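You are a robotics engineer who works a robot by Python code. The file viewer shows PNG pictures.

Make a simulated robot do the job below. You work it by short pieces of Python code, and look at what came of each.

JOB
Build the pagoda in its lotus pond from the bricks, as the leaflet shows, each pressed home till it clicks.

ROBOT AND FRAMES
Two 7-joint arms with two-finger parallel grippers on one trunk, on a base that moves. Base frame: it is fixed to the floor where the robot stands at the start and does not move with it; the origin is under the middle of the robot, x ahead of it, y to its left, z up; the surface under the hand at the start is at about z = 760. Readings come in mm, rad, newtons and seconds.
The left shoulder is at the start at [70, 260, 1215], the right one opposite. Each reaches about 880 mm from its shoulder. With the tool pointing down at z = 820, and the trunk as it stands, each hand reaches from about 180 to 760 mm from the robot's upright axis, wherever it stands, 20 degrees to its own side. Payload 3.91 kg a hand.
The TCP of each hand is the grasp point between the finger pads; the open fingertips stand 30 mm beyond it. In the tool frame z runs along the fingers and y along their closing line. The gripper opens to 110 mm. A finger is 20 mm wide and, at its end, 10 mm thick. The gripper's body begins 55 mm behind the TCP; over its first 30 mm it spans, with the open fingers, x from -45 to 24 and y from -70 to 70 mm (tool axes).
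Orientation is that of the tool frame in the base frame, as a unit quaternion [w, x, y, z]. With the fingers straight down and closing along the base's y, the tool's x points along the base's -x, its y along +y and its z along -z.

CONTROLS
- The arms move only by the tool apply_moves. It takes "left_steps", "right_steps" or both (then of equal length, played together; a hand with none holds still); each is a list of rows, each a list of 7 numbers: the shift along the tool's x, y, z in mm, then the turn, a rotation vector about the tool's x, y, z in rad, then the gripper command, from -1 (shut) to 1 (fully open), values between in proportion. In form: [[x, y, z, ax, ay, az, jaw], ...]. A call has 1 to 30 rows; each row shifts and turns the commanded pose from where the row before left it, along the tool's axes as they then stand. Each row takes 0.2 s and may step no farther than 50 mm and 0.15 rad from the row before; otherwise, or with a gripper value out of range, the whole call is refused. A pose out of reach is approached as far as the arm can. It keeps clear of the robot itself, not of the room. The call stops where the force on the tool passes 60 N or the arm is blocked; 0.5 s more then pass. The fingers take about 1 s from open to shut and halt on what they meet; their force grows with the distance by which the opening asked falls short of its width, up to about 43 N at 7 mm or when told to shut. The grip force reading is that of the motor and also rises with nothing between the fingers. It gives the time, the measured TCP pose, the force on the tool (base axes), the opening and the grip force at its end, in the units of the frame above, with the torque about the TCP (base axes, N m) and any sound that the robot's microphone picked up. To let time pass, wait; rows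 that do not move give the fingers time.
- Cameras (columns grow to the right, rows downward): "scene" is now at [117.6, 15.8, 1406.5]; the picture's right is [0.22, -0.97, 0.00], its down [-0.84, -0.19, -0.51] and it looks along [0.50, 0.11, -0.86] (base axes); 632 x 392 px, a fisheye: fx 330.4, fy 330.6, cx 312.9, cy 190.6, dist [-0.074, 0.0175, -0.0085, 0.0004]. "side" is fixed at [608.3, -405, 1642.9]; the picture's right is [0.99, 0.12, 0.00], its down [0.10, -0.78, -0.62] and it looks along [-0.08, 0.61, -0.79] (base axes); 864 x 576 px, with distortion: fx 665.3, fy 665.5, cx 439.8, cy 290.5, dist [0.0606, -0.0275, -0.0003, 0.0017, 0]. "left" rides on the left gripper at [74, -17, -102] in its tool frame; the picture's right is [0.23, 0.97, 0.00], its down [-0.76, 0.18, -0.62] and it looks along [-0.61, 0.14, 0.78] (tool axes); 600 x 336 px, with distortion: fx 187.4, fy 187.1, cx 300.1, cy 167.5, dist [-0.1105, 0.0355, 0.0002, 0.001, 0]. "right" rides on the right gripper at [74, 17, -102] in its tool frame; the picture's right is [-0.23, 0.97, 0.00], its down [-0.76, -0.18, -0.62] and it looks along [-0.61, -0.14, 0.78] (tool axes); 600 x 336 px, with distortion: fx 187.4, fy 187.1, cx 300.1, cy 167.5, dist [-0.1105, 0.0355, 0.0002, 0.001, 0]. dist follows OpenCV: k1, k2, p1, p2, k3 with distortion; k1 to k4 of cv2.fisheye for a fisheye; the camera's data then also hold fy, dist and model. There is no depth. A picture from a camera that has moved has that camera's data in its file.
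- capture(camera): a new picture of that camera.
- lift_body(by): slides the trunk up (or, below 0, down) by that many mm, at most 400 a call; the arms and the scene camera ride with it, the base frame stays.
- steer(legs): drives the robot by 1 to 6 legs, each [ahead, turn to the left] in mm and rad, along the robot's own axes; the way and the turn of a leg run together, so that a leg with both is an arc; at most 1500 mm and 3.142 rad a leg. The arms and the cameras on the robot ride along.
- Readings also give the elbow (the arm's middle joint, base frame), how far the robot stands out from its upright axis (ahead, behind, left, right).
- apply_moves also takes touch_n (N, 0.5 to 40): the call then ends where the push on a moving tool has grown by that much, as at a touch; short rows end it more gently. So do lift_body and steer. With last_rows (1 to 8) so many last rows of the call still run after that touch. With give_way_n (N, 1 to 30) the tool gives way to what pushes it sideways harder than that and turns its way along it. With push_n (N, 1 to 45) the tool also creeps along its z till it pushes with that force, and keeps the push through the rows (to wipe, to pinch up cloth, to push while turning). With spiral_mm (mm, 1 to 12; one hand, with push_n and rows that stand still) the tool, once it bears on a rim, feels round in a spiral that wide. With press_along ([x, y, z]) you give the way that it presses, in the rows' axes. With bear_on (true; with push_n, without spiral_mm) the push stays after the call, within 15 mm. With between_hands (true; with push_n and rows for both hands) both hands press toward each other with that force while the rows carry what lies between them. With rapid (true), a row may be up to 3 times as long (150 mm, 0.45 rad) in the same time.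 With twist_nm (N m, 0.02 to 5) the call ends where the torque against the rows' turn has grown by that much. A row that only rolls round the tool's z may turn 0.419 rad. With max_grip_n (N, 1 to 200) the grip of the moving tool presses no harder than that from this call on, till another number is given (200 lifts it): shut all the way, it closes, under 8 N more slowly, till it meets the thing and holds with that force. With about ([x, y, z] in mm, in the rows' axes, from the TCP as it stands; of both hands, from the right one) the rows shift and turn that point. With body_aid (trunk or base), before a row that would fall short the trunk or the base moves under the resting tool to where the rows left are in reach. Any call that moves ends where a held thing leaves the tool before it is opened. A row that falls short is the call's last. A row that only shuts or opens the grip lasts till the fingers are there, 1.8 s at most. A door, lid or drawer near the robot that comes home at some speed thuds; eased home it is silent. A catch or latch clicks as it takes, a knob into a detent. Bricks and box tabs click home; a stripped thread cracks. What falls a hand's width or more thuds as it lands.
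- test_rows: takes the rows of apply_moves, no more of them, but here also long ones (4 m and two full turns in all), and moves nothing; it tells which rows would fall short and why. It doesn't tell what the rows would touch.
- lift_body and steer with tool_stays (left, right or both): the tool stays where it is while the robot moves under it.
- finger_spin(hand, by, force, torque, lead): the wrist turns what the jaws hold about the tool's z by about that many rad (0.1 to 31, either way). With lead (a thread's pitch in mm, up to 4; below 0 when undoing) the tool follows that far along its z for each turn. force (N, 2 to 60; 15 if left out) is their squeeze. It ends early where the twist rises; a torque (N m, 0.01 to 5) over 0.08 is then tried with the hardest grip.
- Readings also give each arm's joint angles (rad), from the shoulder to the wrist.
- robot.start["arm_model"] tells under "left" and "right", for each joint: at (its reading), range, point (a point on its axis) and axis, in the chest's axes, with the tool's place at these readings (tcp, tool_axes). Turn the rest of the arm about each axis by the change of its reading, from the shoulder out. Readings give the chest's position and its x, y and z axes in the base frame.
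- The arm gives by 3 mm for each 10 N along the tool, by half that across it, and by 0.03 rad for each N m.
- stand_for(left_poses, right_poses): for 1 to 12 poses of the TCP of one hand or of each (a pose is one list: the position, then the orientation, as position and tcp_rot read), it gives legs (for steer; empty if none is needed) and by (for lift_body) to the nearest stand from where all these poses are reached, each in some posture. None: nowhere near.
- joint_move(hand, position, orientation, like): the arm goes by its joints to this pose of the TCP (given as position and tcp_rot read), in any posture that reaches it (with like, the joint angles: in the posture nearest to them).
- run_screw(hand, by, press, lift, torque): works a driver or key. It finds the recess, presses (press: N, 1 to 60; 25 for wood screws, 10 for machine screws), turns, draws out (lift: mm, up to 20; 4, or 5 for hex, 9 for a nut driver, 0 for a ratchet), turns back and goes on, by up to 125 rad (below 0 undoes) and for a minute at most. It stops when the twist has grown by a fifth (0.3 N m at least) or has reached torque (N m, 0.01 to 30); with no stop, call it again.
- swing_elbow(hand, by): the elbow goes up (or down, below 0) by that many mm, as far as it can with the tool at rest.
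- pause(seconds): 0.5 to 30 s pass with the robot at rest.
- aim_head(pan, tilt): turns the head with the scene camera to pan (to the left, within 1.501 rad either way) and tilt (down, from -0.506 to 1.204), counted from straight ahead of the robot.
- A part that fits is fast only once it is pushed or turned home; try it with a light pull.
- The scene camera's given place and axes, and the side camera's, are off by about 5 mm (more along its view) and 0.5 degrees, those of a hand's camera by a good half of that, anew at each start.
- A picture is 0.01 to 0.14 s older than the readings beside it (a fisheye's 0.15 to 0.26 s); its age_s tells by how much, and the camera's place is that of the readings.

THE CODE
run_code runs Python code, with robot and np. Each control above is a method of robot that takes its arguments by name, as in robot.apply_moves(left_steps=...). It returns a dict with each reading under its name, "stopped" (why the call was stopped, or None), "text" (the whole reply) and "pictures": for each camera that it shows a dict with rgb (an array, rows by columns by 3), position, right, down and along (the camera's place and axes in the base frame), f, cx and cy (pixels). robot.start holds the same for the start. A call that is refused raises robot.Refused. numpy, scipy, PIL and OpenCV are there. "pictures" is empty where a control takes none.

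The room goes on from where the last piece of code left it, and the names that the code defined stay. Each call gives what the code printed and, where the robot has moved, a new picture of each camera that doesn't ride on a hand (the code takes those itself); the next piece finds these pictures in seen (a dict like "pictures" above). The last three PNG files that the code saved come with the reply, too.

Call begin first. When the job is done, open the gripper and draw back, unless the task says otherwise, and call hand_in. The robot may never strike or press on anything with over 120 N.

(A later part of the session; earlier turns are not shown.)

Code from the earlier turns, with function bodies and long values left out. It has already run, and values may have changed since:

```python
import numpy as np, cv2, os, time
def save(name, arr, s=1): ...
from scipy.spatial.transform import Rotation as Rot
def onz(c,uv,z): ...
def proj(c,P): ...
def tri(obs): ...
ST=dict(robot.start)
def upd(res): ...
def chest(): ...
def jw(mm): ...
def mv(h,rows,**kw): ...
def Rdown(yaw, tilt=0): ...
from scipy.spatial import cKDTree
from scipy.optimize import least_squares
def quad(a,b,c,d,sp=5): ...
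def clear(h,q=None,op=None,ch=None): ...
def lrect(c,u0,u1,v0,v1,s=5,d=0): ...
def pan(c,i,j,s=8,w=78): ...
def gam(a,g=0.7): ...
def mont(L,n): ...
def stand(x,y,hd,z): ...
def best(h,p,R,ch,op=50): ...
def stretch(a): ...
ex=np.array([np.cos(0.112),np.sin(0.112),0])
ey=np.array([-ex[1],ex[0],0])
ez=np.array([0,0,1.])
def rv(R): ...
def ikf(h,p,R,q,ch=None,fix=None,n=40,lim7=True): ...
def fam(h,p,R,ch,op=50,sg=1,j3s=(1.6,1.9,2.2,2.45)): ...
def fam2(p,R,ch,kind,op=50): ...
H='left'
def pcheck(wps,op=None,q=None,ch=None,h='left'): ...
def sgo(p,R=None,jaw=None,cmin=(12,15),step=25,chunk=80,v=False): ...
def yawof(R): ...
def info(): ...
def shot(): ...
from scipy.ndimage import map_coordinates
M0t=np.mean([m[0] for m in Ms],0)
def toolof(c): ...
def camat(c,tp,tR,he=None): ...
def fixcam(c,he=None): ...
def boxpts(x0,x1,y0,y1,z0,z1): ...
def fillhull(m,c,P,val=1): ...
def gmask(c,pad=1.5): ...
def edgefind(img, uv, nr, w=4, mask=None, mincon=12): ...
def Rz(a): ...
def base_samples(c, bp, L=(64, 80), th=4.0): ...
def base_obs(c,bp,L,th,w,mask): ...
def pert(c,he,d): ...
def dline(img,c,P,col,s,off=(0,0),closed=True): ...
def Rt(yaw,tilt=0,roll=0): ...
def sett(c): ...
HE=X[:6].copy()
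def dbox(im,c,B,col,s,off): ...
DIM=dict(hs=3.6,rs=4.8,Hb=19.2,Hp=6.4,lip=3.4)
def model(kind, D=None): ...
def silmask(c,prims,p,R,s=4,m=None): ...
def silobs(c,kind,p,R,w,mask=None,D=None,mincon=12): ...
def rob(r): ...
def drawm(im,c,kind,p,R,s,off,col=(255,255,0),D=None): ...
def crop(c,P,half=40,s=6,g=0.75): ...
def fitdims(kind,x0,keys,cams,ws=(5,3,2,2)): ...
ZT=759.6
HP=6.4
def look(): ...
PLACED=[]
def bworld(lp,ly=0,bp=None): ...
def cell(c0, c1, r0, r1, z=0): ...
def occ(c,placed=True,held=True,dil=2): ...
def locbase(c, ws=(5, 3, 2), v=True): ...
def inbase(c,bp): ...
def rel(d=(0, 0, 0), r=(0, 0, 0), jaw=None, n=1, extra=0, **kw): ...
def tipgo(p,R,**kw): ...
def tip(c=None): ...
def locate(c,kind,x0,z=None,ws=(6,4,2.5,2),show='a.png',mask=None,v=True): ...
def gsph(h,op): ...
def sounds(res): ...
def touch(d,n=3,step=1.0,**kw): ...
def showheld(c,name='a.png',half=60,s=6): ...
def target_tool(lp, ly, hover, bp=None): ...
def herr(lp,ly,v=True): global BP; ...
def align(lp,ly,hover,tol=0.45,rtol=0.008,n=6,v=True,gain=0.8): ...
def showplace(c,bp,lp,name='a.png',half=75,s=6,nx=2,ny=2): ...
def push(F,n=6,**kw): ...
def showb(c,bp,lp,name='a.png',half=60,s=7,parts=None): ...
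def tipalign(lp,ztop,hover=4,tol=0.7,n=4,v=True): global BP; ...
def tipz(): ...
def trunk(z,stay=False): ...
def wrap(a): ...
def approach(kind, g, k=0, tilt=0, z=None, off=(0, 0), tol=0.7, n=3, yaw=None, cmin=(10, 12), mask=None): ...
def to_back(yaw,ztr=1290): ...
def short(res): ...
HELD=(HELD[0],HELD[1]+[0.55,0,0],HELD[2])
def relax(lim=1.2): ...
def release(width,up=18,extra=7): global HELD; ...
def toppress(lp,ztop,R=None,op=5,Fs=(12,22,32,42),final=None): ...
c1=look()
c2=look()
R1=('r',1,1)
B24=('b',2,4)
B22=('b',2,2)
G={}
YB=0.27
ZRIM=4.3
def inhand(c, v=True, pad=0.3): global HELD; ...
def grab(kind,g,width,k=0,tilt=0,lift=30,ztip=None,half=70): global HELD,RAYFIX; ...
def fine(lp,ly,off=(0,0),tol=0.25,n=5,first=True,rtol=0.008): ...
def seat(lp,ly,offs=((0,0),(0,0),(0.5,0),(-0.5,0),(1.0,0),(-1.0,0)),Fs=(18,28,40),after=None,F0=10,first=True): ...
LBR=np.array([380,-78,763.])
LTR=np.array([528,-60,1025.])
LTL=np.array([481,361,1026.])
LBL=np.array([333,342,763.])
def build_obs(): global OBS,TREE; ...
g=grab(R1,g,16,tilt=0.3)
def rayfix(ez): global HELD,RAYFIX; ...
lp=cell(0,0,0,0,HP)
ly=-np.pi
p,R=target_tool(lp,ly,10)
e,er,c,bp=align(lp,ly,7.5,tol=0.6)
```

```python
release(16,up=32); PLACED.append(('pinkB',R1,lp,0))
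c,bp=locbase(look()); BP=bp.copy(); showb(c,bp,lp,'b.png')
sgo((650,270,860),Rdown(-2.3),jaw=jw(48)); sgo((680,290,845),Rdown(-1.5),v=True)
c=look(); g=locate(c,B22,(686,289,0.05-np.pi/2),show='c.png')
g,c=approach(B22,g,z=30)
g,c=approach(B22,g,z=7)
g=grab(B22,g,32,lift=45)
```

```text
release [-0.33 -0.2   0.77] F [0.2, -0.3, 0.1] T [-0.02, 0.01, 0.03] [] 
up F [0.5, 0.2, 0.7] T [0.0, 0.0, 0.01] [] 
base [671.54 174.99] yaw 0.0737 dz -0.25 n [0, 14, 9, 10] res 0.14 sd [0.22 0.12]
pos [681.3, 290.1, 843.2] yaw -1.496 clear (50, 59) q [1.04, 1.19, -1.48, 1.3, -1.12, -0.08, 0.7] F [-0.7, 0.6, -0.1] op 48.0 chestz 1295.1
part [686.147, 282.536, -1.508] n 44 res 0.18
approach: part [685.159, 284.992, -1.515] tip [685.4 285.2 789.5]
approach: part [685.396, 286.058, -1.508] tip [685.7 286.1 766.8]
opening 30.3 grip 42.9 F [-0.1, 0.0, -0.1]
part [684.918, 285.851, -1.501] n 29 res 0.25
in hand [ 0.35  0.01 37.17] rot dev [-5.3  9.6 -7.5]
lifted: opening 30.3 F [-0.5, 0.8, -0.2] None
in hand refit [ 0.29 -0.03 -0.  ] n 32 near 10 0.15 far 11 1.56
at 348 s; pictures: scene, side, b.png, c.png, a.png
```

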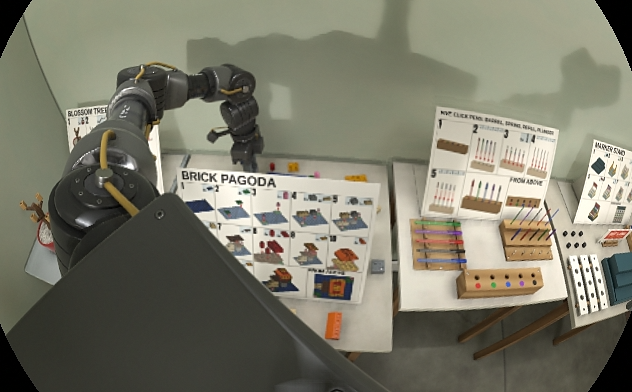

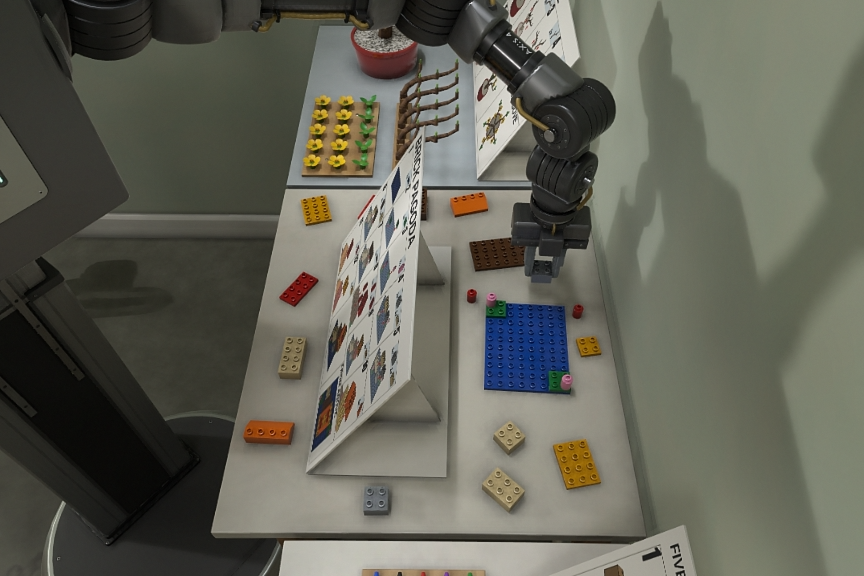

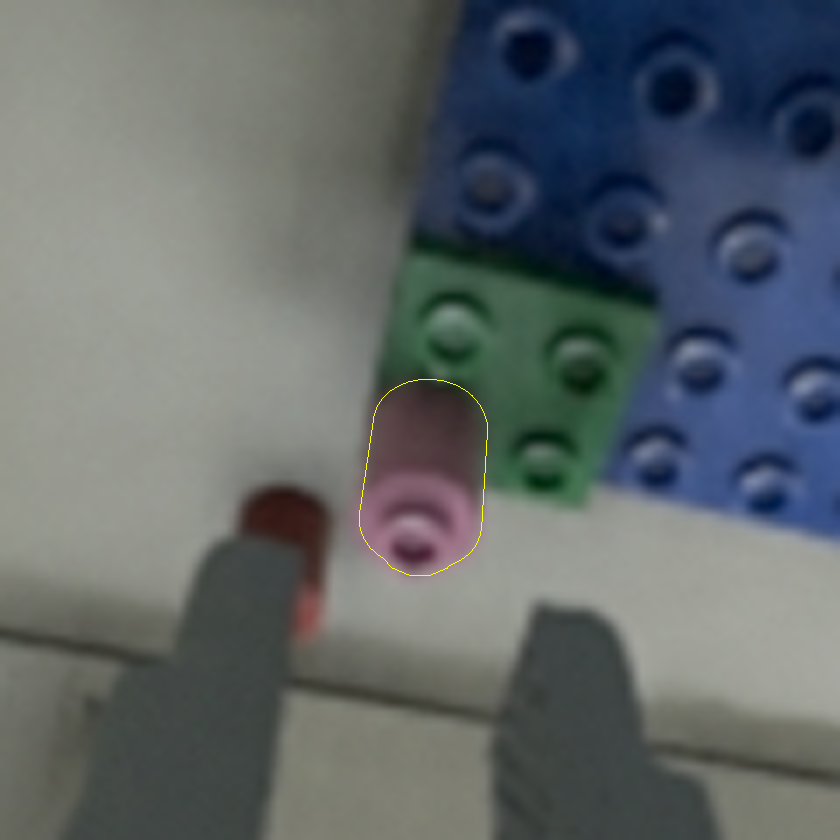

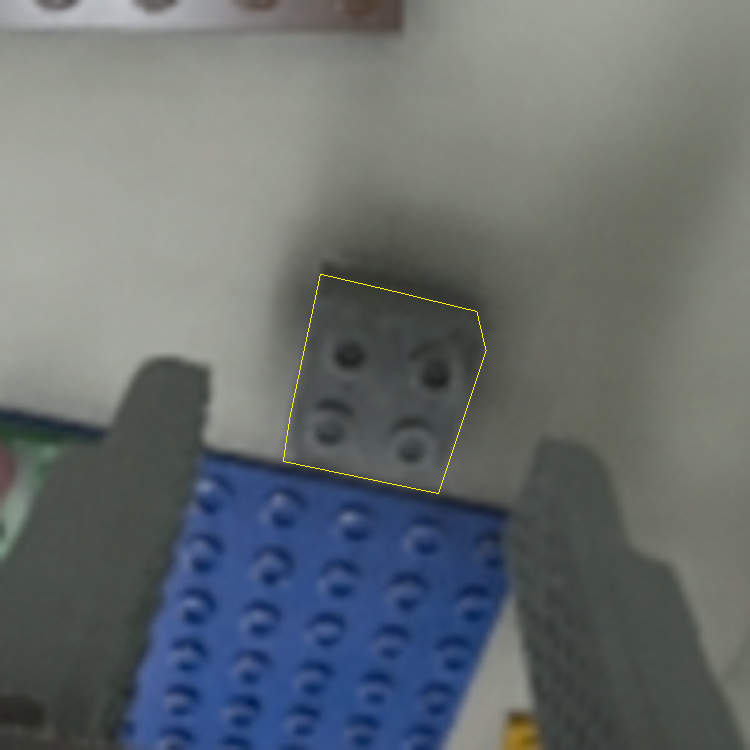

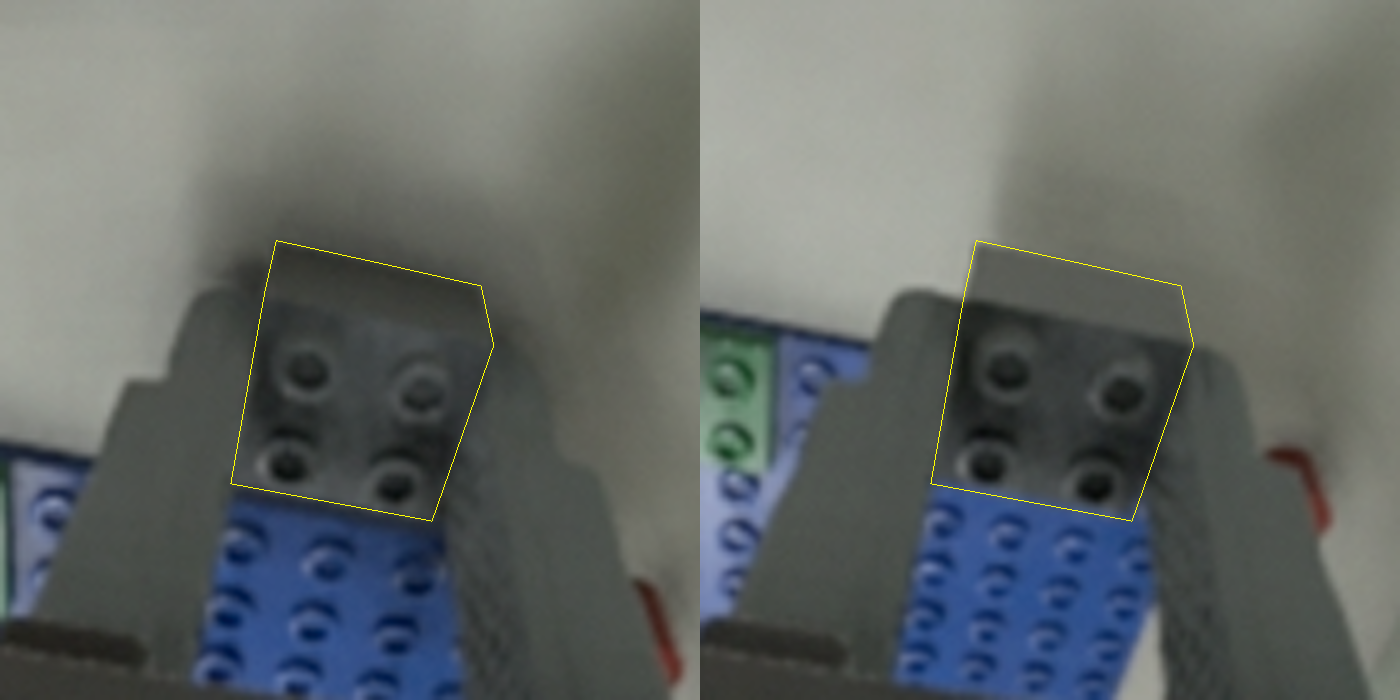

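```python
def place(lp,ly,after=25,hover=25,**kw):
    global BP
    p,R=target_tool(lp,ly,hover); sgo(p,R,v=True)
    c,bp=locbase(look(),ws=(7,5,3,2)); 
    if np.linalg.norm(bp[:2]-BP[:2])>3: print('BASE MOVED',bp-BP)
    BP=bp.copy(); e,er,c,bp=herr(lp,ly); showplace(c,bp,lp,'b.png')
    if np.median(np.abs(e[:2]))>12: raise RuntimeError('far off')
    offv=c['tR']@HELD[1]
    if HELD[0][0]=='r': er[2]=0
    rel(-(e-[0,0,10])+np.cross(er,offv),-er,n=3,extra=1)
    e,er,c,bp=align(lp,ly,7.5,tol=0.7,n=3,v=False)
    return seat(lp,ly,after=after,**kw)
res=upd(robot.swing_elbow(hand='left',by=50)); info()
lp=cell(5,6,3,4); ly=-np.pi/2
sgo((675,200,850),Rdown(-1.5))
ck=place(lp,ly)
```

```text
pos [684.1, 286.7, 841.5] yaw -1.509 clear (45, 62) q [1.45, 1.13, -2.17, 1.32, -0.86, 0.12, 0.86] F [0.5, 0.3, 1.1] op 30.3 chestz 1295.3
pos [671.5, 160.9, 825.6] yaw -1.499 clear (74, 85) q [1.39, 0.92, -2.09, 1.38, -0.9, 0.01, 1.12] F [0.9, 0.7, -0.3] op 30.3 chestz 1298.8
base [671.24 176.75] yaw 0.0669 dz 0.31 n [14, 14, 2, 4] res 0.13 sd [0.11 0.17]
base [671.22 176.79] yaw 0.0673 dz 0.29 n [14, 14, 2, 4] res 0.12 sd [0.11 0.17]
   err [ 0.16 -0.34 23.83] rot mrad [ 1.8 -1.   5.4]
   touch err [ 0.16 -0.17  3.85] tool [-0.21  0.14] [ 2.7  0.9 -5.4]
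try (0, 0) F [-0.5, 1.4, 9.2] T [0.01, 0.04, -0.04] []  err [ 0.23 -0.25  3.07] tool [-0.29  0.22]
   ray fix -1.23
   touch err [0.1  0.46 4.28] tool [0.43 0.13] [ 3.1 -0.8 -5.1]
   touch err [0.14 0.56 4.31] tool [0.52 0.18] [ 2.  -0.2 -3.6]
   touch err [0.2  0.56 4.32] tool [0.51 0.23] [ 2.   1.  -3.5]
   touch err [0.16 0.56 4.28] tool [0.52 0.19] [ 1.3  0.5 -4.9]
   touch err [0.15 0.5  4.26] tool [0.46 0.18] [ 1.  -0.4 -5. ]
   touch err [0.15 0.44 4.24] tool [0.4  0.18] [ 2.2 -0.2 -3.7]
try (0, 0) F [0.1, 1.7, 10.2] T [0.07, 0.0, 0.02] []  err [0.11 0.64 4.3 ] tool [0.6  0.17]
   touch err [0.12 0.64 4.23] tool [0.6  0.17] [ 2.3 -1.9 -3.6]
try (0.5, 0) F [0.2, 1.4, 9.0] T [0.04, -0.03, 0.04] []  err [0.12 0.51 4.21] tool [0.48 0.17]
   touch err [0.11 0.68 4.18] tool [0.64 0.17] [ 2.9 -2.9 -2. ]
   touch err [0.11 0.64 4.2 ] tool [0.61 0.16] [ 2.8 -2.9 -2. ]
   touch err [0.12 0.74 4.14] tool [0.69 0.18] [ 2.4 -2.3 -1.9]
   touch err [0.1  0.7  4.15] tool [0.66 0.16] [ 2.5 -2.5 -2.6]
   touch err [0.12 0.65 4.13] tool [0.61 0.18] [ 3.2 -1.9 -1.9]
   touch err [0.11 0.68 4.16] tool [0.65 0.17] [ 3.2 -1.9 -2.2]
try (-0.5, 0) F [-0.4, 1.8, 9.5] T [0.03, 0.0, 0.01] []  err [0.1  0.55 4.12] tool [0.52 0.16]
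   touch err [0.15 0.47 4.11] tool [0.44 0.19] [ 4.2 -1.3 -2.1]
   touch err [0.14 0.59 4.16] tool [0.55 0.19] [ 2.6 -1.1 -2.7]
   touch err [0.12 0.75 4.2 ] tool [0.71 0.18] [ 2.4 -1.1 -2.4]
   touch err [0.13 0.75 4.19] tool [0.7  0.19] [ 2.6 -0.9 -2.3]
   touch err [0.18 0.69 4.13] tool [0.65 0.24] [ 2.6 -0.9 -1.5]
   touch err [0.16 0.75 4.14] tool [0.7  0.22] [ 2.5 -0.6 -2.3]
try (1.0, 0) F [-0.2, 2.2, 9.8] T [0.05, 0.04, 0.02] []  err [0.16 0.51 3.95] tool [0.47 0.21]
   touch err [0.15 0.67 3.97] tool [0.63 0.2 ] [ 3.4 -1.4 -1.5]
   touch err [0.17 0.69 3.99] tool [0.65 0.23] [ 2.7 -1.5 -1.1]
   touch err [0.16 0.63 4.02] tool [0.6  0.21] [ 3.5 -1.7  0.2]
BASE MOVED [-0.17 -3.49  0.   -0.  ]
   touch err [0.16 0.7  4.02] tool [0.66 0.22] [ 3.2 -1.8 -0. ]
   touch err [0.14 0.66 4.01] tool [0.62 0.2 ] [ 3.6 -2.2  0. ]
   touch err [0.12 0.63 3.92] tool [0.6  0.17] [ 3.6 -2.  -1. ]
try (-1.0, 0) F [0.1, 1.5, 8.5] T [0.02, 0.03, -0.01] []  err [0.18 0.36 3.46] tool [0.33 0.21]
not entering
at 436 s; pictures: scene, side, b.png, a.png
```

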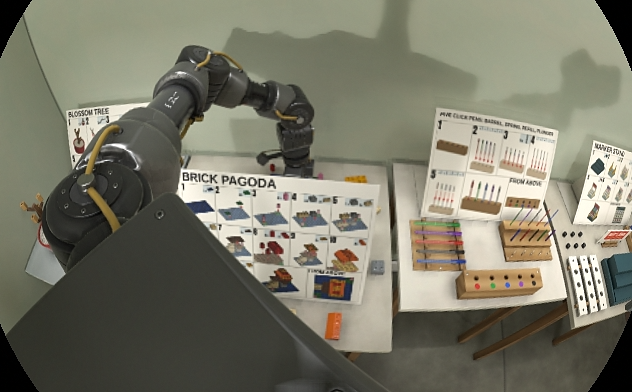

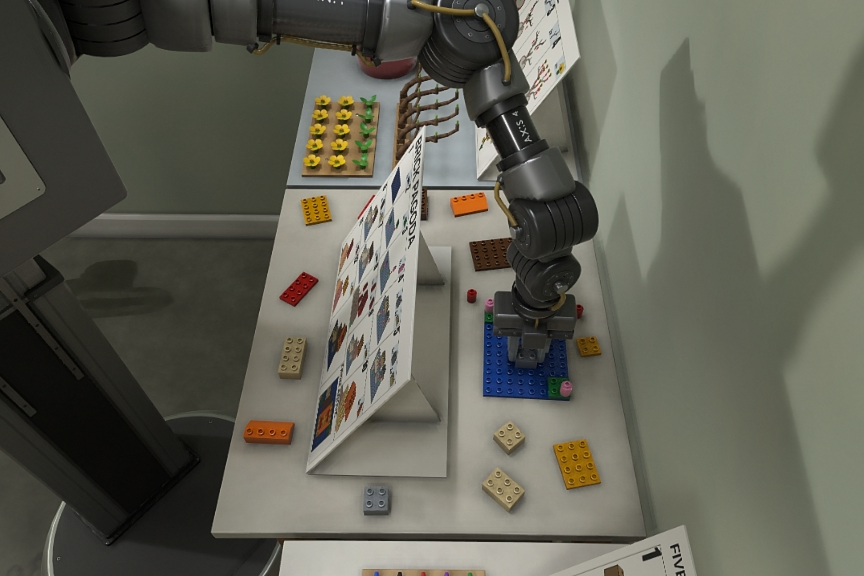

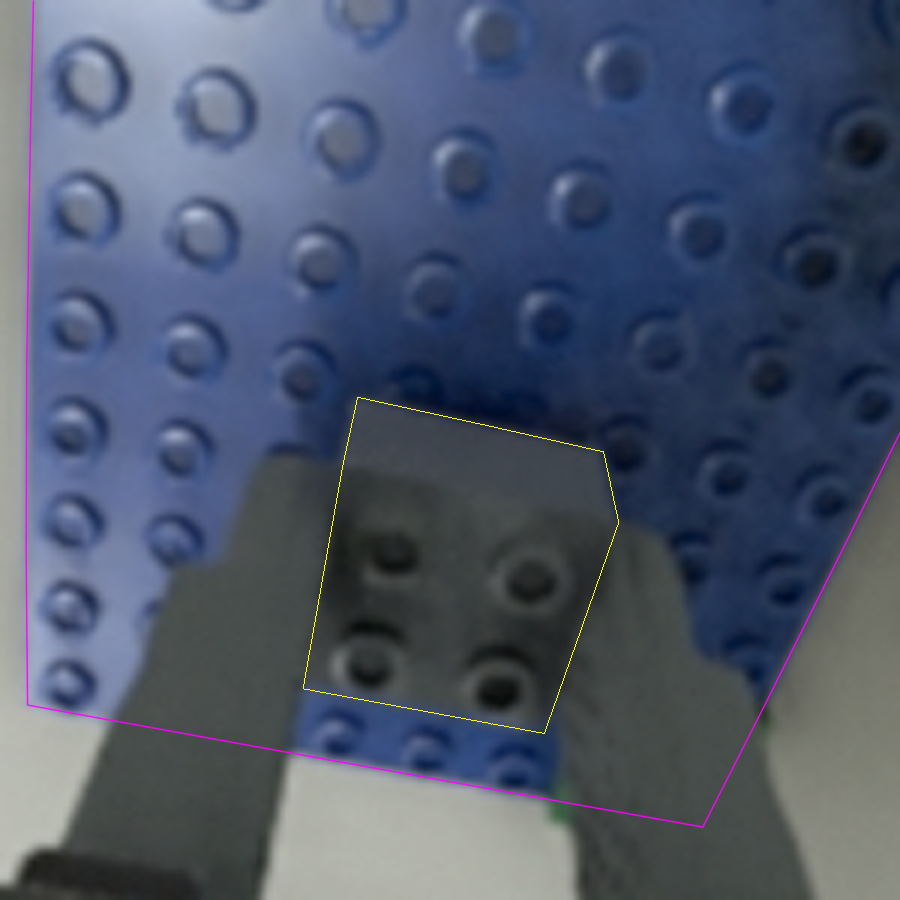

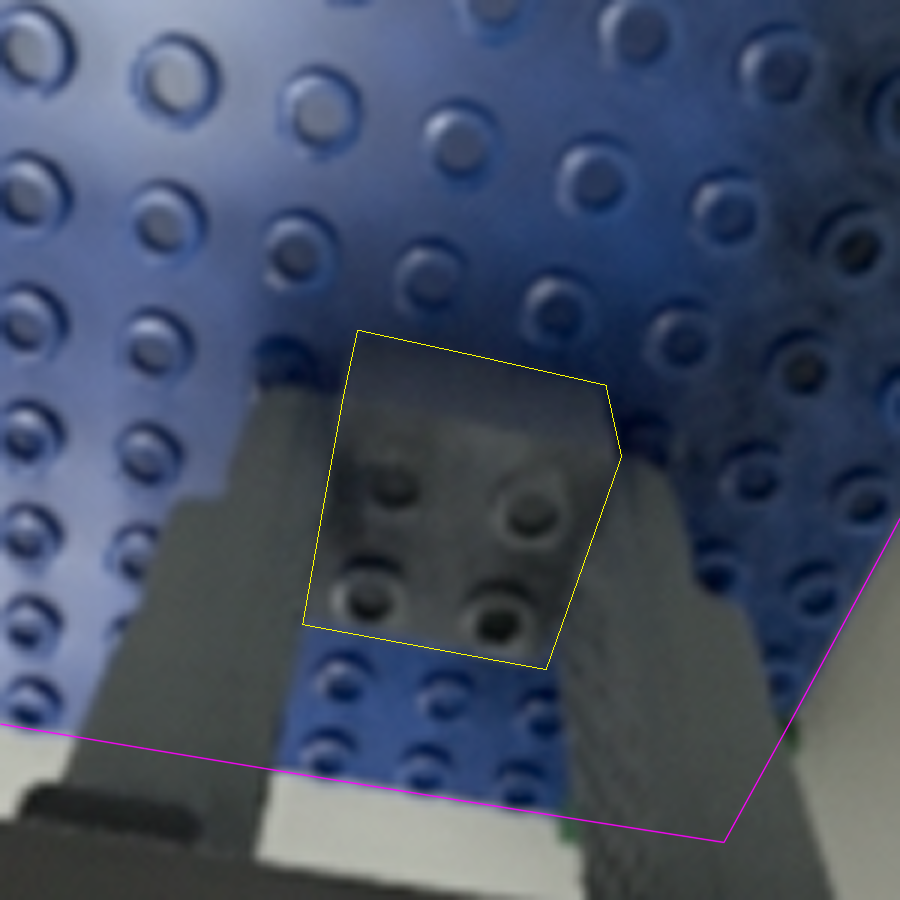

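```python
for F in(18,28,38):
    res=push(F,7); e,er,c,bp=herr(lp,ly,False); print(F,short(res),e,(er*1000).round(1))
    if 'click' in res['text']: break
showplace(c,bp,lp); print(BP)
```

```text
18 F [-1.3, 2.8, 18.4] T [0.07, 0.19, -0.05] ['heard: click']  [0.23 0.47 1.64] [ 2.9 -0.5 -0.9]
[670.29 164.68 765.54   0.07]
at 438 s; pictures: scene, side, a.png
```

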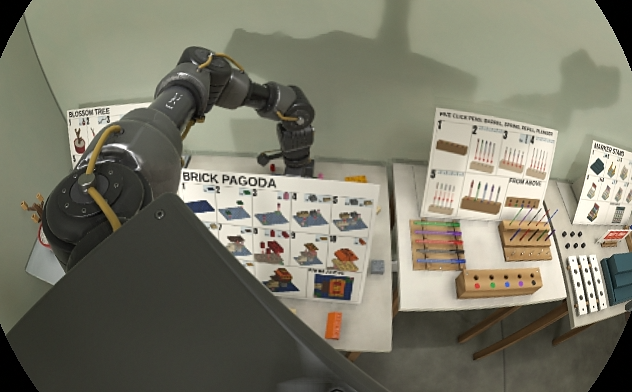

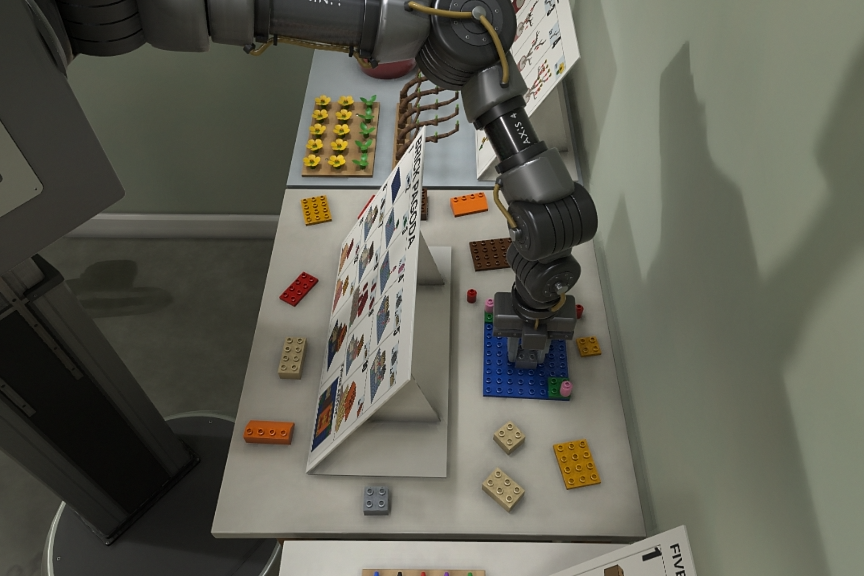

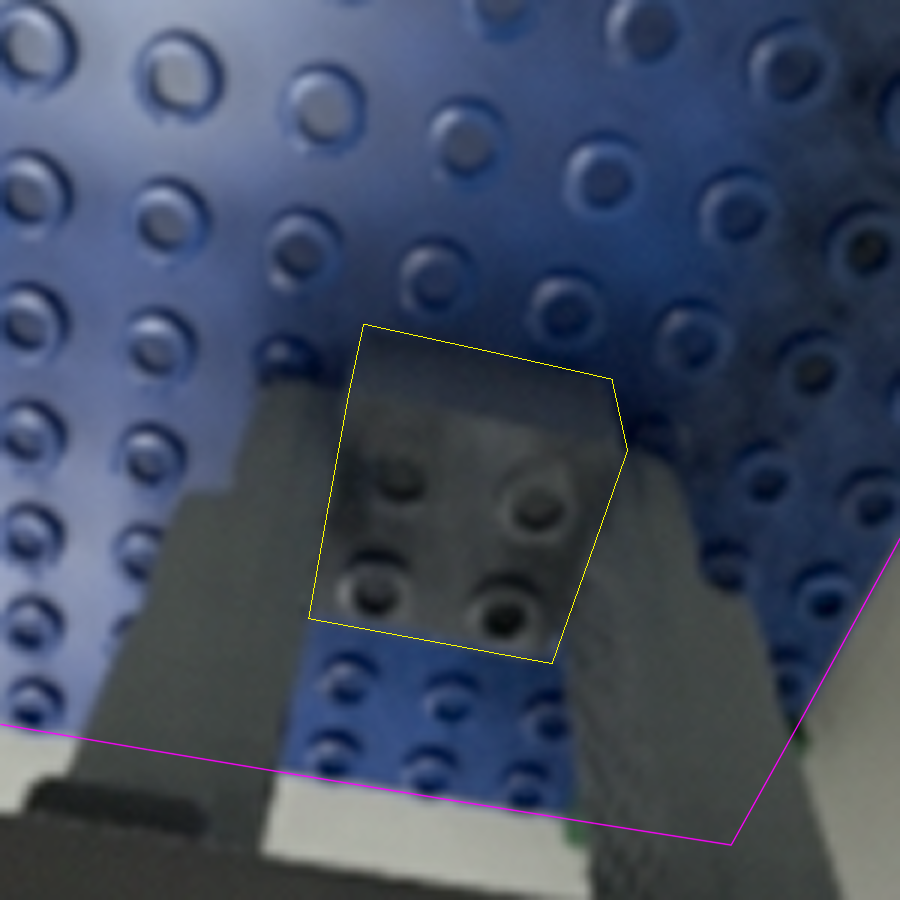

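```python
res=push(30,6); e,er,c,bp=herr(lp,ly,False); print(short(res),e)
release(32,up=30); PLACED.append(('greyB',B22,lp,0))
c,bp=locbase(look()); BP=bp.copy(); showb(c,bp,lp,'b.png')
def fine(lp,ly,off=(0,0),tol=0.3,n=4,first=True,rtol=0.008):
    if first: res=touch(9,2.5,0.6)
    prev=None; same=0
    for i in range(n+1):
        e,er,c,bp=herr(lp,ly,False); Rl=Rdown(yawof(c['tR']))
        o=Rl@np.r_[off,0]; d=-(e-o); d[2]=0
        if HELD[0][0]=='r': er[2]=0
        print('   touch err',e,'tool',(Rl.T@e)[:2],(er*1000).round(1))
        if prev is not None and np.linalg.norm((e-prev)[:2])<0.15: same+=1
        prev=e
        if (np.linalg.norm(d)<tol and abs(er[2])<rtol) or i==n or same>=2 or (e[2]<3.0 and np.linalg.norm(d)<1.8): break
        if np.linalg.norm(d)>6: raise RuntimeError('large error')
        r_=-er*0.8*(np.abs(er)>0.005); offv=c['tR']@HELD[1]
        rel(d*0.7-np.cross(r_,offv)+[0,0,3.0],r_,n=1,extra=1)
        res=touch(7,2.5,0.6)
        if 'click' in res['text']: print('click at touch')
    return e,er,c,bp
def seat(lp,ly,offs=((0,0),(-0.5,0),(0.5,0),(0,0)),Fs=(26,35,44),after=None,F0=16,first=True):
    ck=False
    for j,off in enumerate(offs):
        e,er,c,bp=fine(lp,ly,off,first=(first and j==0)); z0=e[2]
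        res=push(F0,8); e,er,c,bp=herr(lp,ly,False); ck='click' in res['text']; Rl=Rdown(yawof(c['tR']))
        print('try',off,short(res),'err',e,'tool',(Rl.T@e)[:2],(er*1000).round(1))
        if ck or e[2]<3.2 or e[2]<z0-0.6: break
        relax()
    else:
        print('not entering'); showplace(c,bp,lp); return False
    for F in Fs:
        if ck: break
        res=push(F,7); e,er,c,bp=herr(lp,ly,False); ck='click' in res['text']
        print(F,short(res),'err',e,'tool',(Rl.T@e)[:2],(er*1000).round(1))
    if ck and after:
        res=push(after,6); e,er,c,bp=herr(lp,ly,False); print('after',short(res),'err',e,'tool',(Rl.T@e)[:2])
    showplace(c,bp,lp); return ck
def to_front():
    sgo((665,150,950+ST['chest position'][2]-1257),Rdown(-1.5)); trunk(1420)
    sgo((450,-10,1115),Rdown(-1.5)); sgo((345,-30,980),Rdown(-1.5),v=True)
to_front()
wps=[((310,105,900),Rdown(-1.5)),((312,105,835),Rdown(-1.5))]
for x in pcheck(wps+[((316,105,797),Rdown(-1.5))],46): print(x)
for p,R in wps: sgo(p,R,jaw=jw(46),v=True)
c=look(); save('c.png',c['rgb'],2); g=locate(c,B24,(316,105,0.03))
```

```text
F [-1.9, 4.1, 29.3] T [0.08, 0.2, -0.04] []  [0.19 0.46 1.64]
release [-0.45  0.17  0.31] F [-0.1, 0.2, -0.2] T [-0.05, -0.02, -0.04] [] 
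up F [-0.1, 1.0, -0.4] T [0.0, -0.01, 0.02] [] 
base [670.84 164.4 ] yaw 0.0696 dz 0.07 n [14, 12, 2, 6] res 0.10 sd [0.11 0.17]
pos [345.5, -29.7, 978.2] yaw -1.499 clear (87, 174) q [1.36, 0.3, -2.1, 2.22, -1.2, -0.51, 2.5] F [1.2, -0.5, 0.4] op 39.5 chestz 1417.8
([63, 114], 0.0, [1.05, 0.59, -2.24, 2.25, -0.99, -0.92, 2.14])
([29, 72], 0.0, [0.91, 0.63, -2.21, 2.02, -0.73, -0.89, 1.78])
([7, 54], 0.0, [0.85, 0.61, -2.22, 1.88, -0.59, -0.84, 1.64])
pos [311.5, 105.0, 900.1] yaw -1.501 clear (62, 112) q [1.01, 0.61, -2.18, 2.24, -1.04, -0.92, 2.14] F [-0.3, -0.3, 0.1] op 46.4 chestz 1418.3
pos [309.6, 104.8, 835.3] yaw -1.501 clear (31, 72) q [0.86, 0.65, -2.13, 2.02, -0.78, -0.91, 1.76] F [-0.1, 0.4, 0.4] op 46.4 chestz 1419.4
part [320.964, 103.938, 0.197] n 79 res 0.48
at 462 s; pictures: scene, side, b.png, c.png, a.png
```

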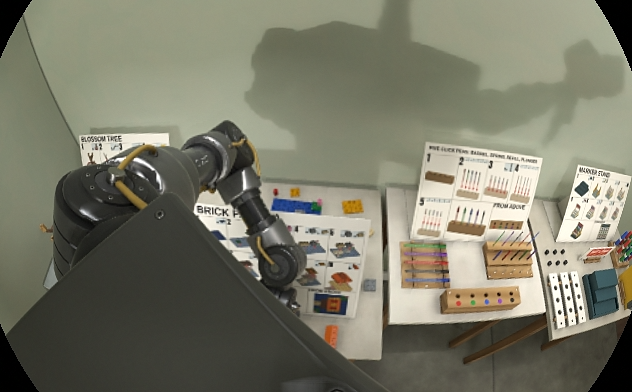

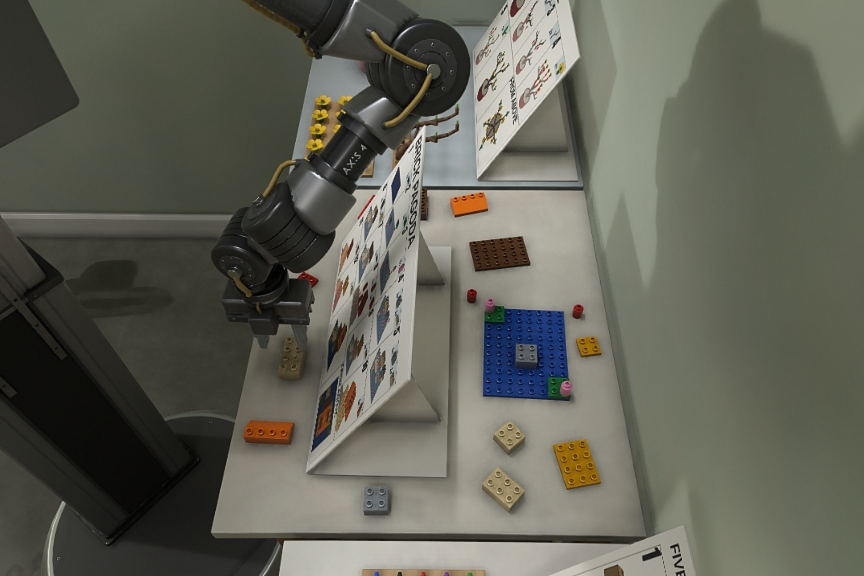

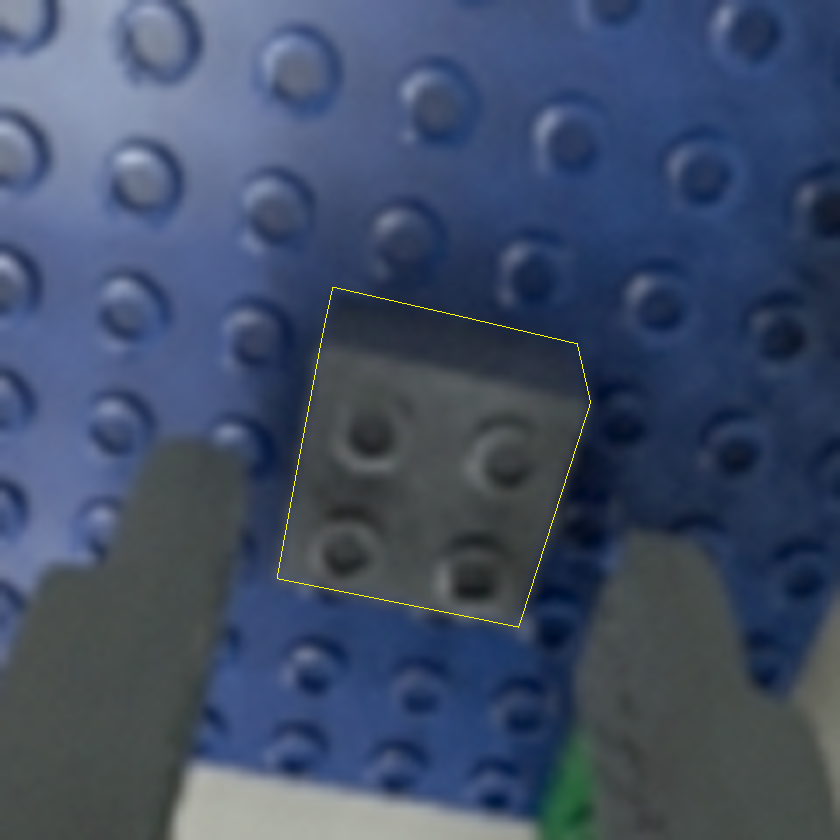

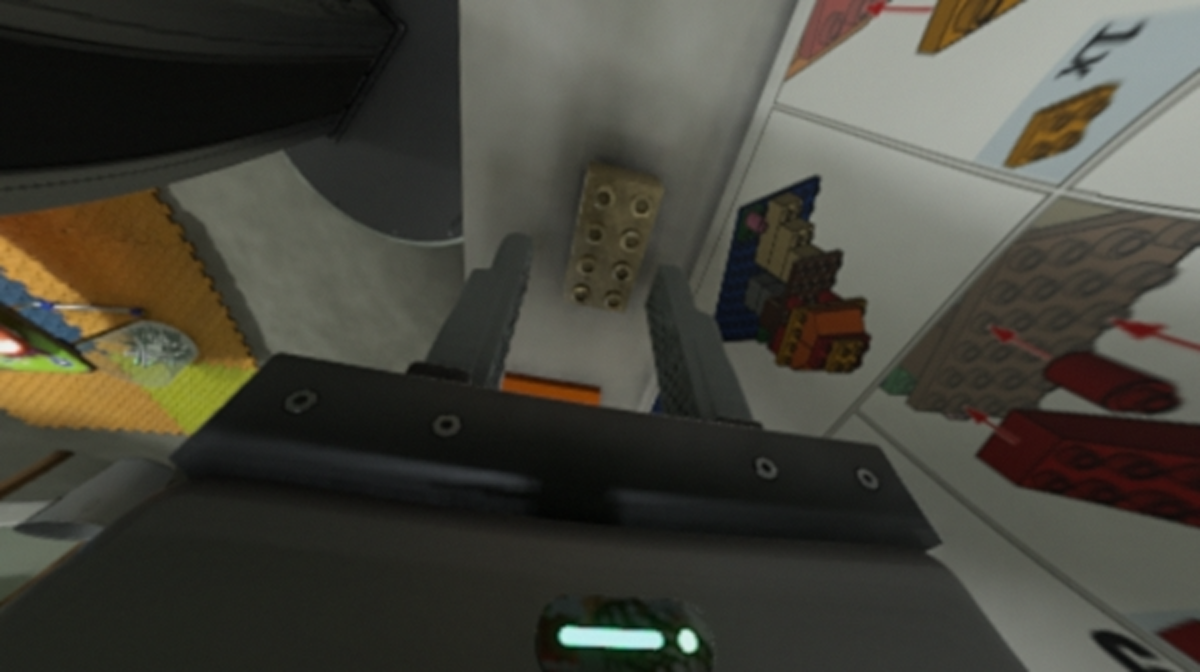

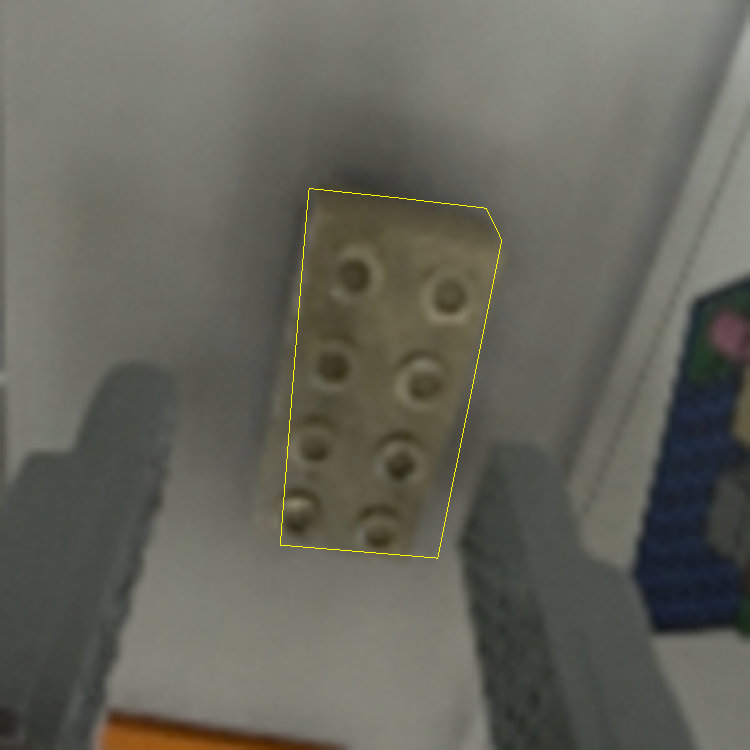

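```python
CHROMA=False
def feat(c):
    if not CHROMA: return c['rgb']
    a=c['rgb'].astype(float); s=a.sum(2,keepdims=True)+30
    return 900*(a-a.mean(2,keepdims=True))/s*1.5+0.15*a
def silobs(c,kind,p,R,w,mask=None,D=None,mincon=12):
    prims,E,T=model(kind,D); m=silmask(c,prims,p,R); P=p+E@R.T
    uv=proj(c,P); d=proj(c,P+T@R.T)-uv; ln=np.linalg.norm(d,axis=1); d/=ln[:,None]+1e-9; nr=np.c_[-d[:,1],d[:,0]]
    def ins(q): q=(q+0.5)*4-0.5; return map_coordinates(m,[q[:,1],q[:,0]],order=0)>0
    a=ins(uv+nr*0.55);b=ins(uv-nr*0.55); nr[a]*=-1
    k=(a!=b)&~ins(uv+nr*2)&(ln>0.15)&~ins(uv+nr*1+d*1.0)&~ins(uv+nr*1-d*1.0); idx=np.where(k)[0]
    if len(idx)==0: return idx,np.zeros((0,2)),np.zeros((0,2))
    off,ok=edgefind(feat(c),uv[idx],nr[idx],w,mask,mincon)
    return idx[ok],(uv[idx]+nr[idx]*off[:,None])[ok],nr[idx][ok]
CHROMA=True
g=locate(c,B24,(318,104,0.07))
for uv in[(808,5),(768,95),(690,270)]:
    P=onz(c,np.array(uv)/2,ZT+1); print(P,(P-np.r_[g[:2],0])@Rz(g[2])[:,0])
save('b.png',gam(c['rgb'][0:200,240:440]),4)
```

```text
part [318.765, 103.351, 0.079] n 74 res 0.25
[360.59 211.18 760.6 ] 50.193394289978805
[362.29 181.26 760.6 ] 49.53005500667542
[366.76  96.93 760.6 ] 47.33775038042254
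at 462 s; pictures: a.png, b.png
```

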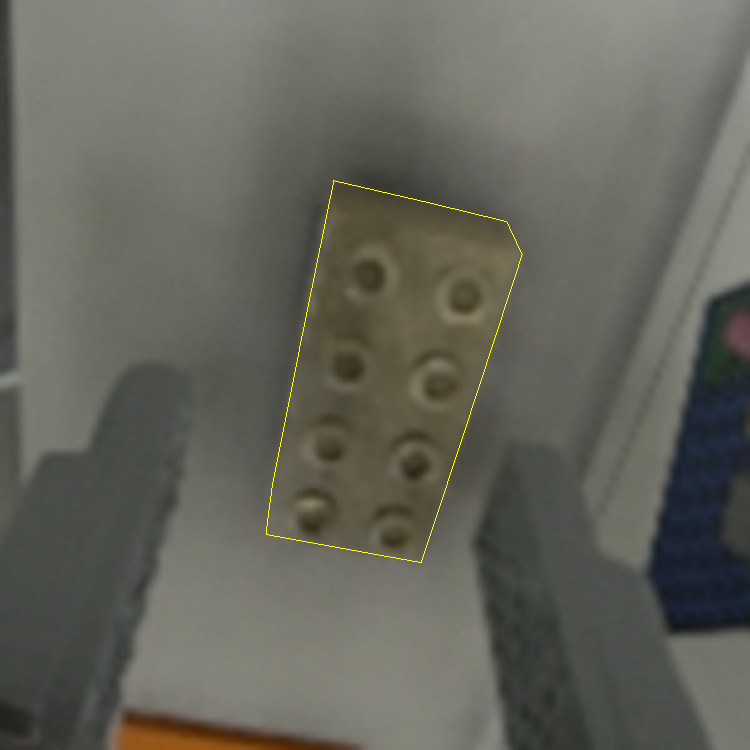

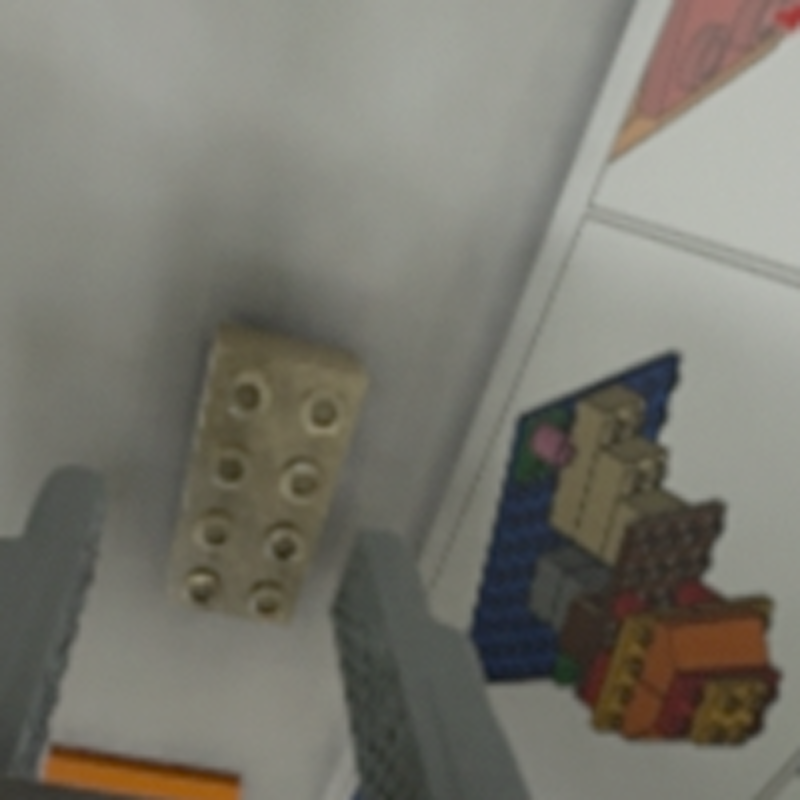

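```python
mv(H,[[0,0,0,0,0,0,jw(42)]])
g,c=approach(B24,g,k=-1,z=30,cmin=(4,12))
g,c=approach(B24,g,k=-1,z=7,cmin=(3,12)); info()
g=grab(B24,g,32,k=-1,lift=35)
```

```text
approach: part [318.859, 105.461, 0.068] tip [318.2 105.4 789.9]
approach: part [318.015, 104.107, 0.082] tip [316.8 104.4 766.1]
pos [317.0, 104.0, 795.9] yaw -1.513 clear (8, 53) q [0.82, 0.64, -2.15, 1.87, -0.62, -0.84, 1.59] F [-0.5, -0.4, -0.2] op 42.4 chestz 1418.2
opening 30.3 grip 42.7 F [0.1, -0.2, -0.3]
part [316.084, 104.126, 0.029] n 48 res 0.30
in hand [-0.14 -0.98 36.33] rot dev [-3.  -1.7 29.9]
lifted: opening 30.3 F [0.5, 0.0, 0.3] None
in hand refit [ 0.1  -0.22  0.  ] n 49 near 10 0.15 far 16 0.97
at 470 s; pictures: scene, side, a.png
```

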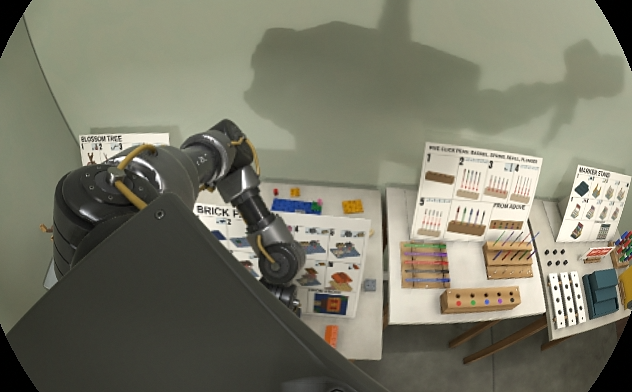

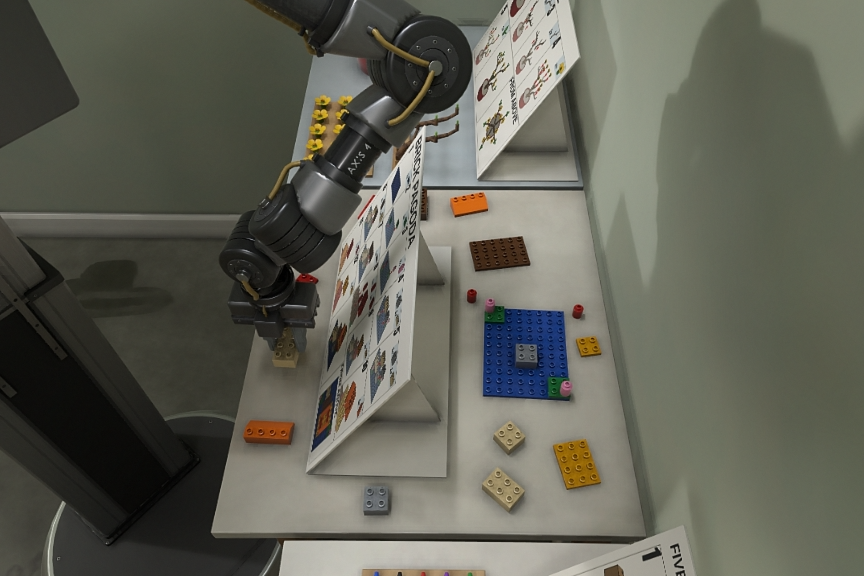

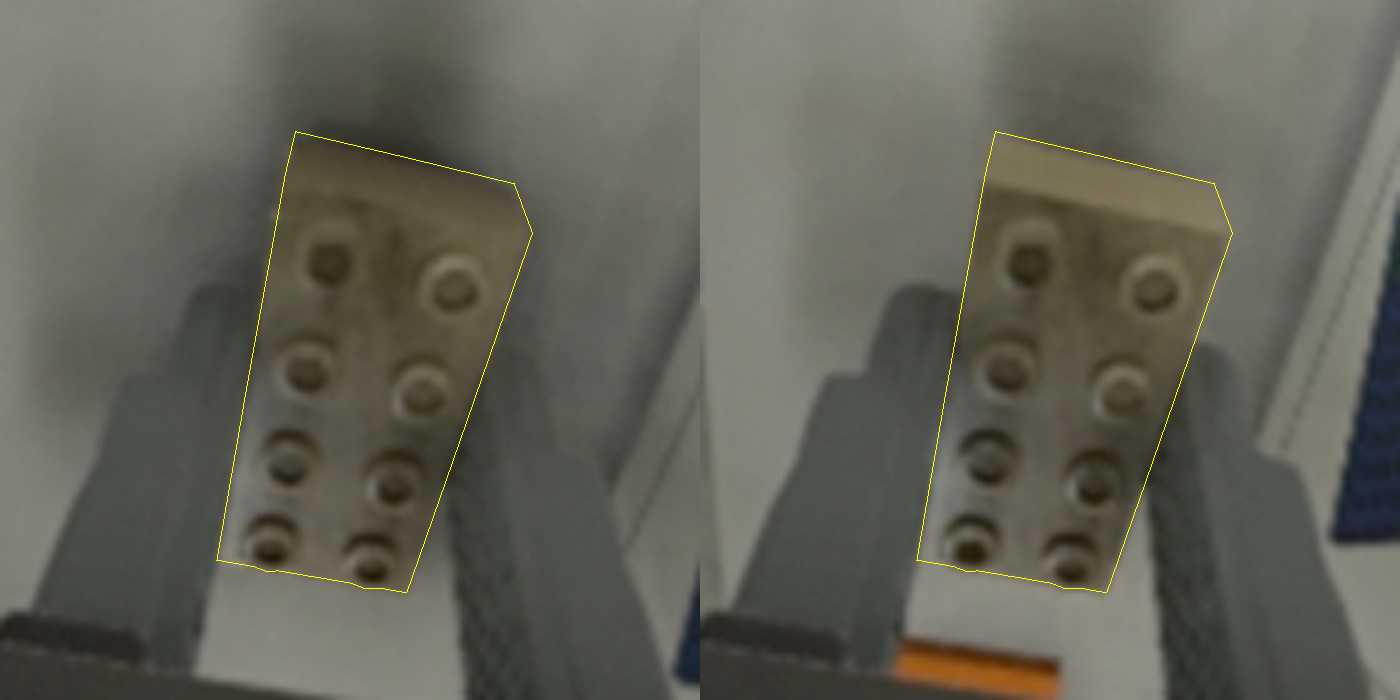

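```python
CHROMA=False
def to_back(yaw,z=930,ztr=1290):
    for p in[(345,-30,980),(450,-10,1125),(660,160,1125)]: sgo(p,Rdown(-1.5))
    trunk(ztr); sgo((660,170,z),Rdown(yaw),v=True)
sgo((310,100,900),Rdown(-1.5))
to_back(-1.5)
c,bp=locbase(look(),ws=(7,5,3,2)); print(bp-BP); BP=bp.copy()
lp=cell(0,3,3,4); ly=0
ck=place(lp,ly,after=35,hover=32)
```

```text
pos [661.4, 171.4, 930.2] yaw -1.499 clear (84, 98) q [1.71, 1.03, -2.17, 1.65, -1.08, 0.04, 1.22] F [0.3, -0.7, 1.0] op 30.3 chestz 1292.3
base [671.04 165.02] yaw 0.0723 dz 0.03 n [14, 14, 10, 0] res 0.10 sd [0.2 0.2]
[0.2  0.61 0.   0.  ]
pos [667.3, 211.4, 835.8] yaw -1.500 clear (72, 84) q [1.43, 1.03, -2.12, 1.44, -0.89, 0.01, 1.04] F [0.5, 1.0, 0.0] op 30.3 chestz 1293.4
base [670.28 164.27] yaw 0.0724 dz -0.66 n [6, 6, 16, 0] res 0.11 sd [0.17 0.11]
base [670.29 164.27] yaw 0.0726 dz -0.66 n [6, 6, 16, 0] res 0.14 sd [0.17 0.12]
   err [ 1.23 -0.49 32.63] rot mrad [-4.4 -1.  -1.3]
BASE MOVED [3.36 1.61 0.   0.04]
   touch err [ 1.63 -0.4   3.28] tool [-0.61  1.57] [-1.5 -6.9 13.4]
   touch err [-1.47  0.06  5.78] tool [ 0.24 -1.45] [ 1.4 -1.3 -5.2]
   touch err [-0.76 -0.3   5.59] tool [-0.21 -0.8 ] [  1.4  -1.3 -10.9]
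   touch err [ 1.41 -0.07  5.58] tool [-0.24  1.39] [ 1.   0.4 -4.1]
   touch err [-0.41  0.25  4.62] tool [ 0.3  -0.37] [ 0.9 -0.1  0.9]
try (0, 0) F [-0.9, 2.0, 16.1] T [-0.04, 0.04, -0.05] []  err [-1.75  0.47  6.  ] tool [ 0.69 -1.67] [-2.1 -2.3  2.2]
   touch err [-2.06  0.97  6.38] tool [ 1.23 -1.91] [ 1.5 -0.5  1. ]
   touch err [ 1.48 -0.3   4.78] tool [-0.49  1.43] [1.  0.6 0.3]
   touch err [-0.03 -0.33  5.6 ] tool [-0.33 -0.08] [ 0.9 -0.2 -8.7]
   touch err [ 0.25 -0.74  5.13] tool [-0.77  0.15] [1.  0.8 7.8]
   touch err [-0.57 -0.03  5.44] tool [ 0.05 -0.57] [1.4 0.8 5.3]
try (-0.5, 0) F [0.5, 3.0, 16.1] T [-0.05, 0.14, -0.01] []  err [-1.12 -0.08  5.87] tool [ 0.07 -1.12] [0.1 0.  9.9]
   touch err [1.33 0.64 4.15] tool [0.46 1.41] [ 3.3 -0.4 18. ]
   touch err [-0.94 -0.79  5.39] tool [-0.67 -1.02] [ 0.2  0.4 -7.1]
   touch err [-0.33  0.58  5.88] tool [ 0.62 -0.26] [ 0.   0.5 -8. ]
try (0.5, 0) F [0.4, 2.6, 15.5] T [-0.08, 0.21, -0.04] []  err [-0.01  0.47  5.37] tool [0.47 0.05] [-2.8  2.6 -6.3]
   touch err [0.07 0.86 5.71] tool [0.85 0.17] [ -2.    1.8 -10.9]
   touch err [-0.16  0.42  5.49] tool [ 0.44 -0.11] [-1.4  2.2 -2.9]
   touch err [ 0.44 -0.38  5.06] tool [-0.43  0.39] [-2.   2.5 -2.5]
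   touch err [-0.49  0.09  4.64] tool [ 0.15 -0.47] [-1.6  2.4  0.6]
   touch err [-1.03  0.23  5.76] tool [ 0.36 -0.99] [-1.8  2.1  1.2]
try (0, 0) F [0.7, 2.1, 15.5] T [0.05, 0.1, 0.0] []  err [0.2  0.12 4.96] tool [0.1  0.21] [-0.1  0.3  0.5]
26 F [-0.2, 3.4, 26.5] T [0.22, 0.04, -0.02] []  err [-0.06 -0.05  4.85] tool [-0.05 -0.07] [-0.2  0.3  4.3]
35 F [-1.0, 4.3, 34.1] T [0.08, 0.11, -0.04] []  err [ 1.22 -0.31  3.29] tool [-0.46  1.17] [ 1.7 -3.3  7.4]
44 F [-2.0, 6.0, 43.9] T [0.12, 0.11, -0.04] []  err [ 0.29 -0.41  3.63] tool [-0.44  0.23] [ 1.  -4.5  3.4]
at 553 s; pictures: scene, side, b.png, a.png
```

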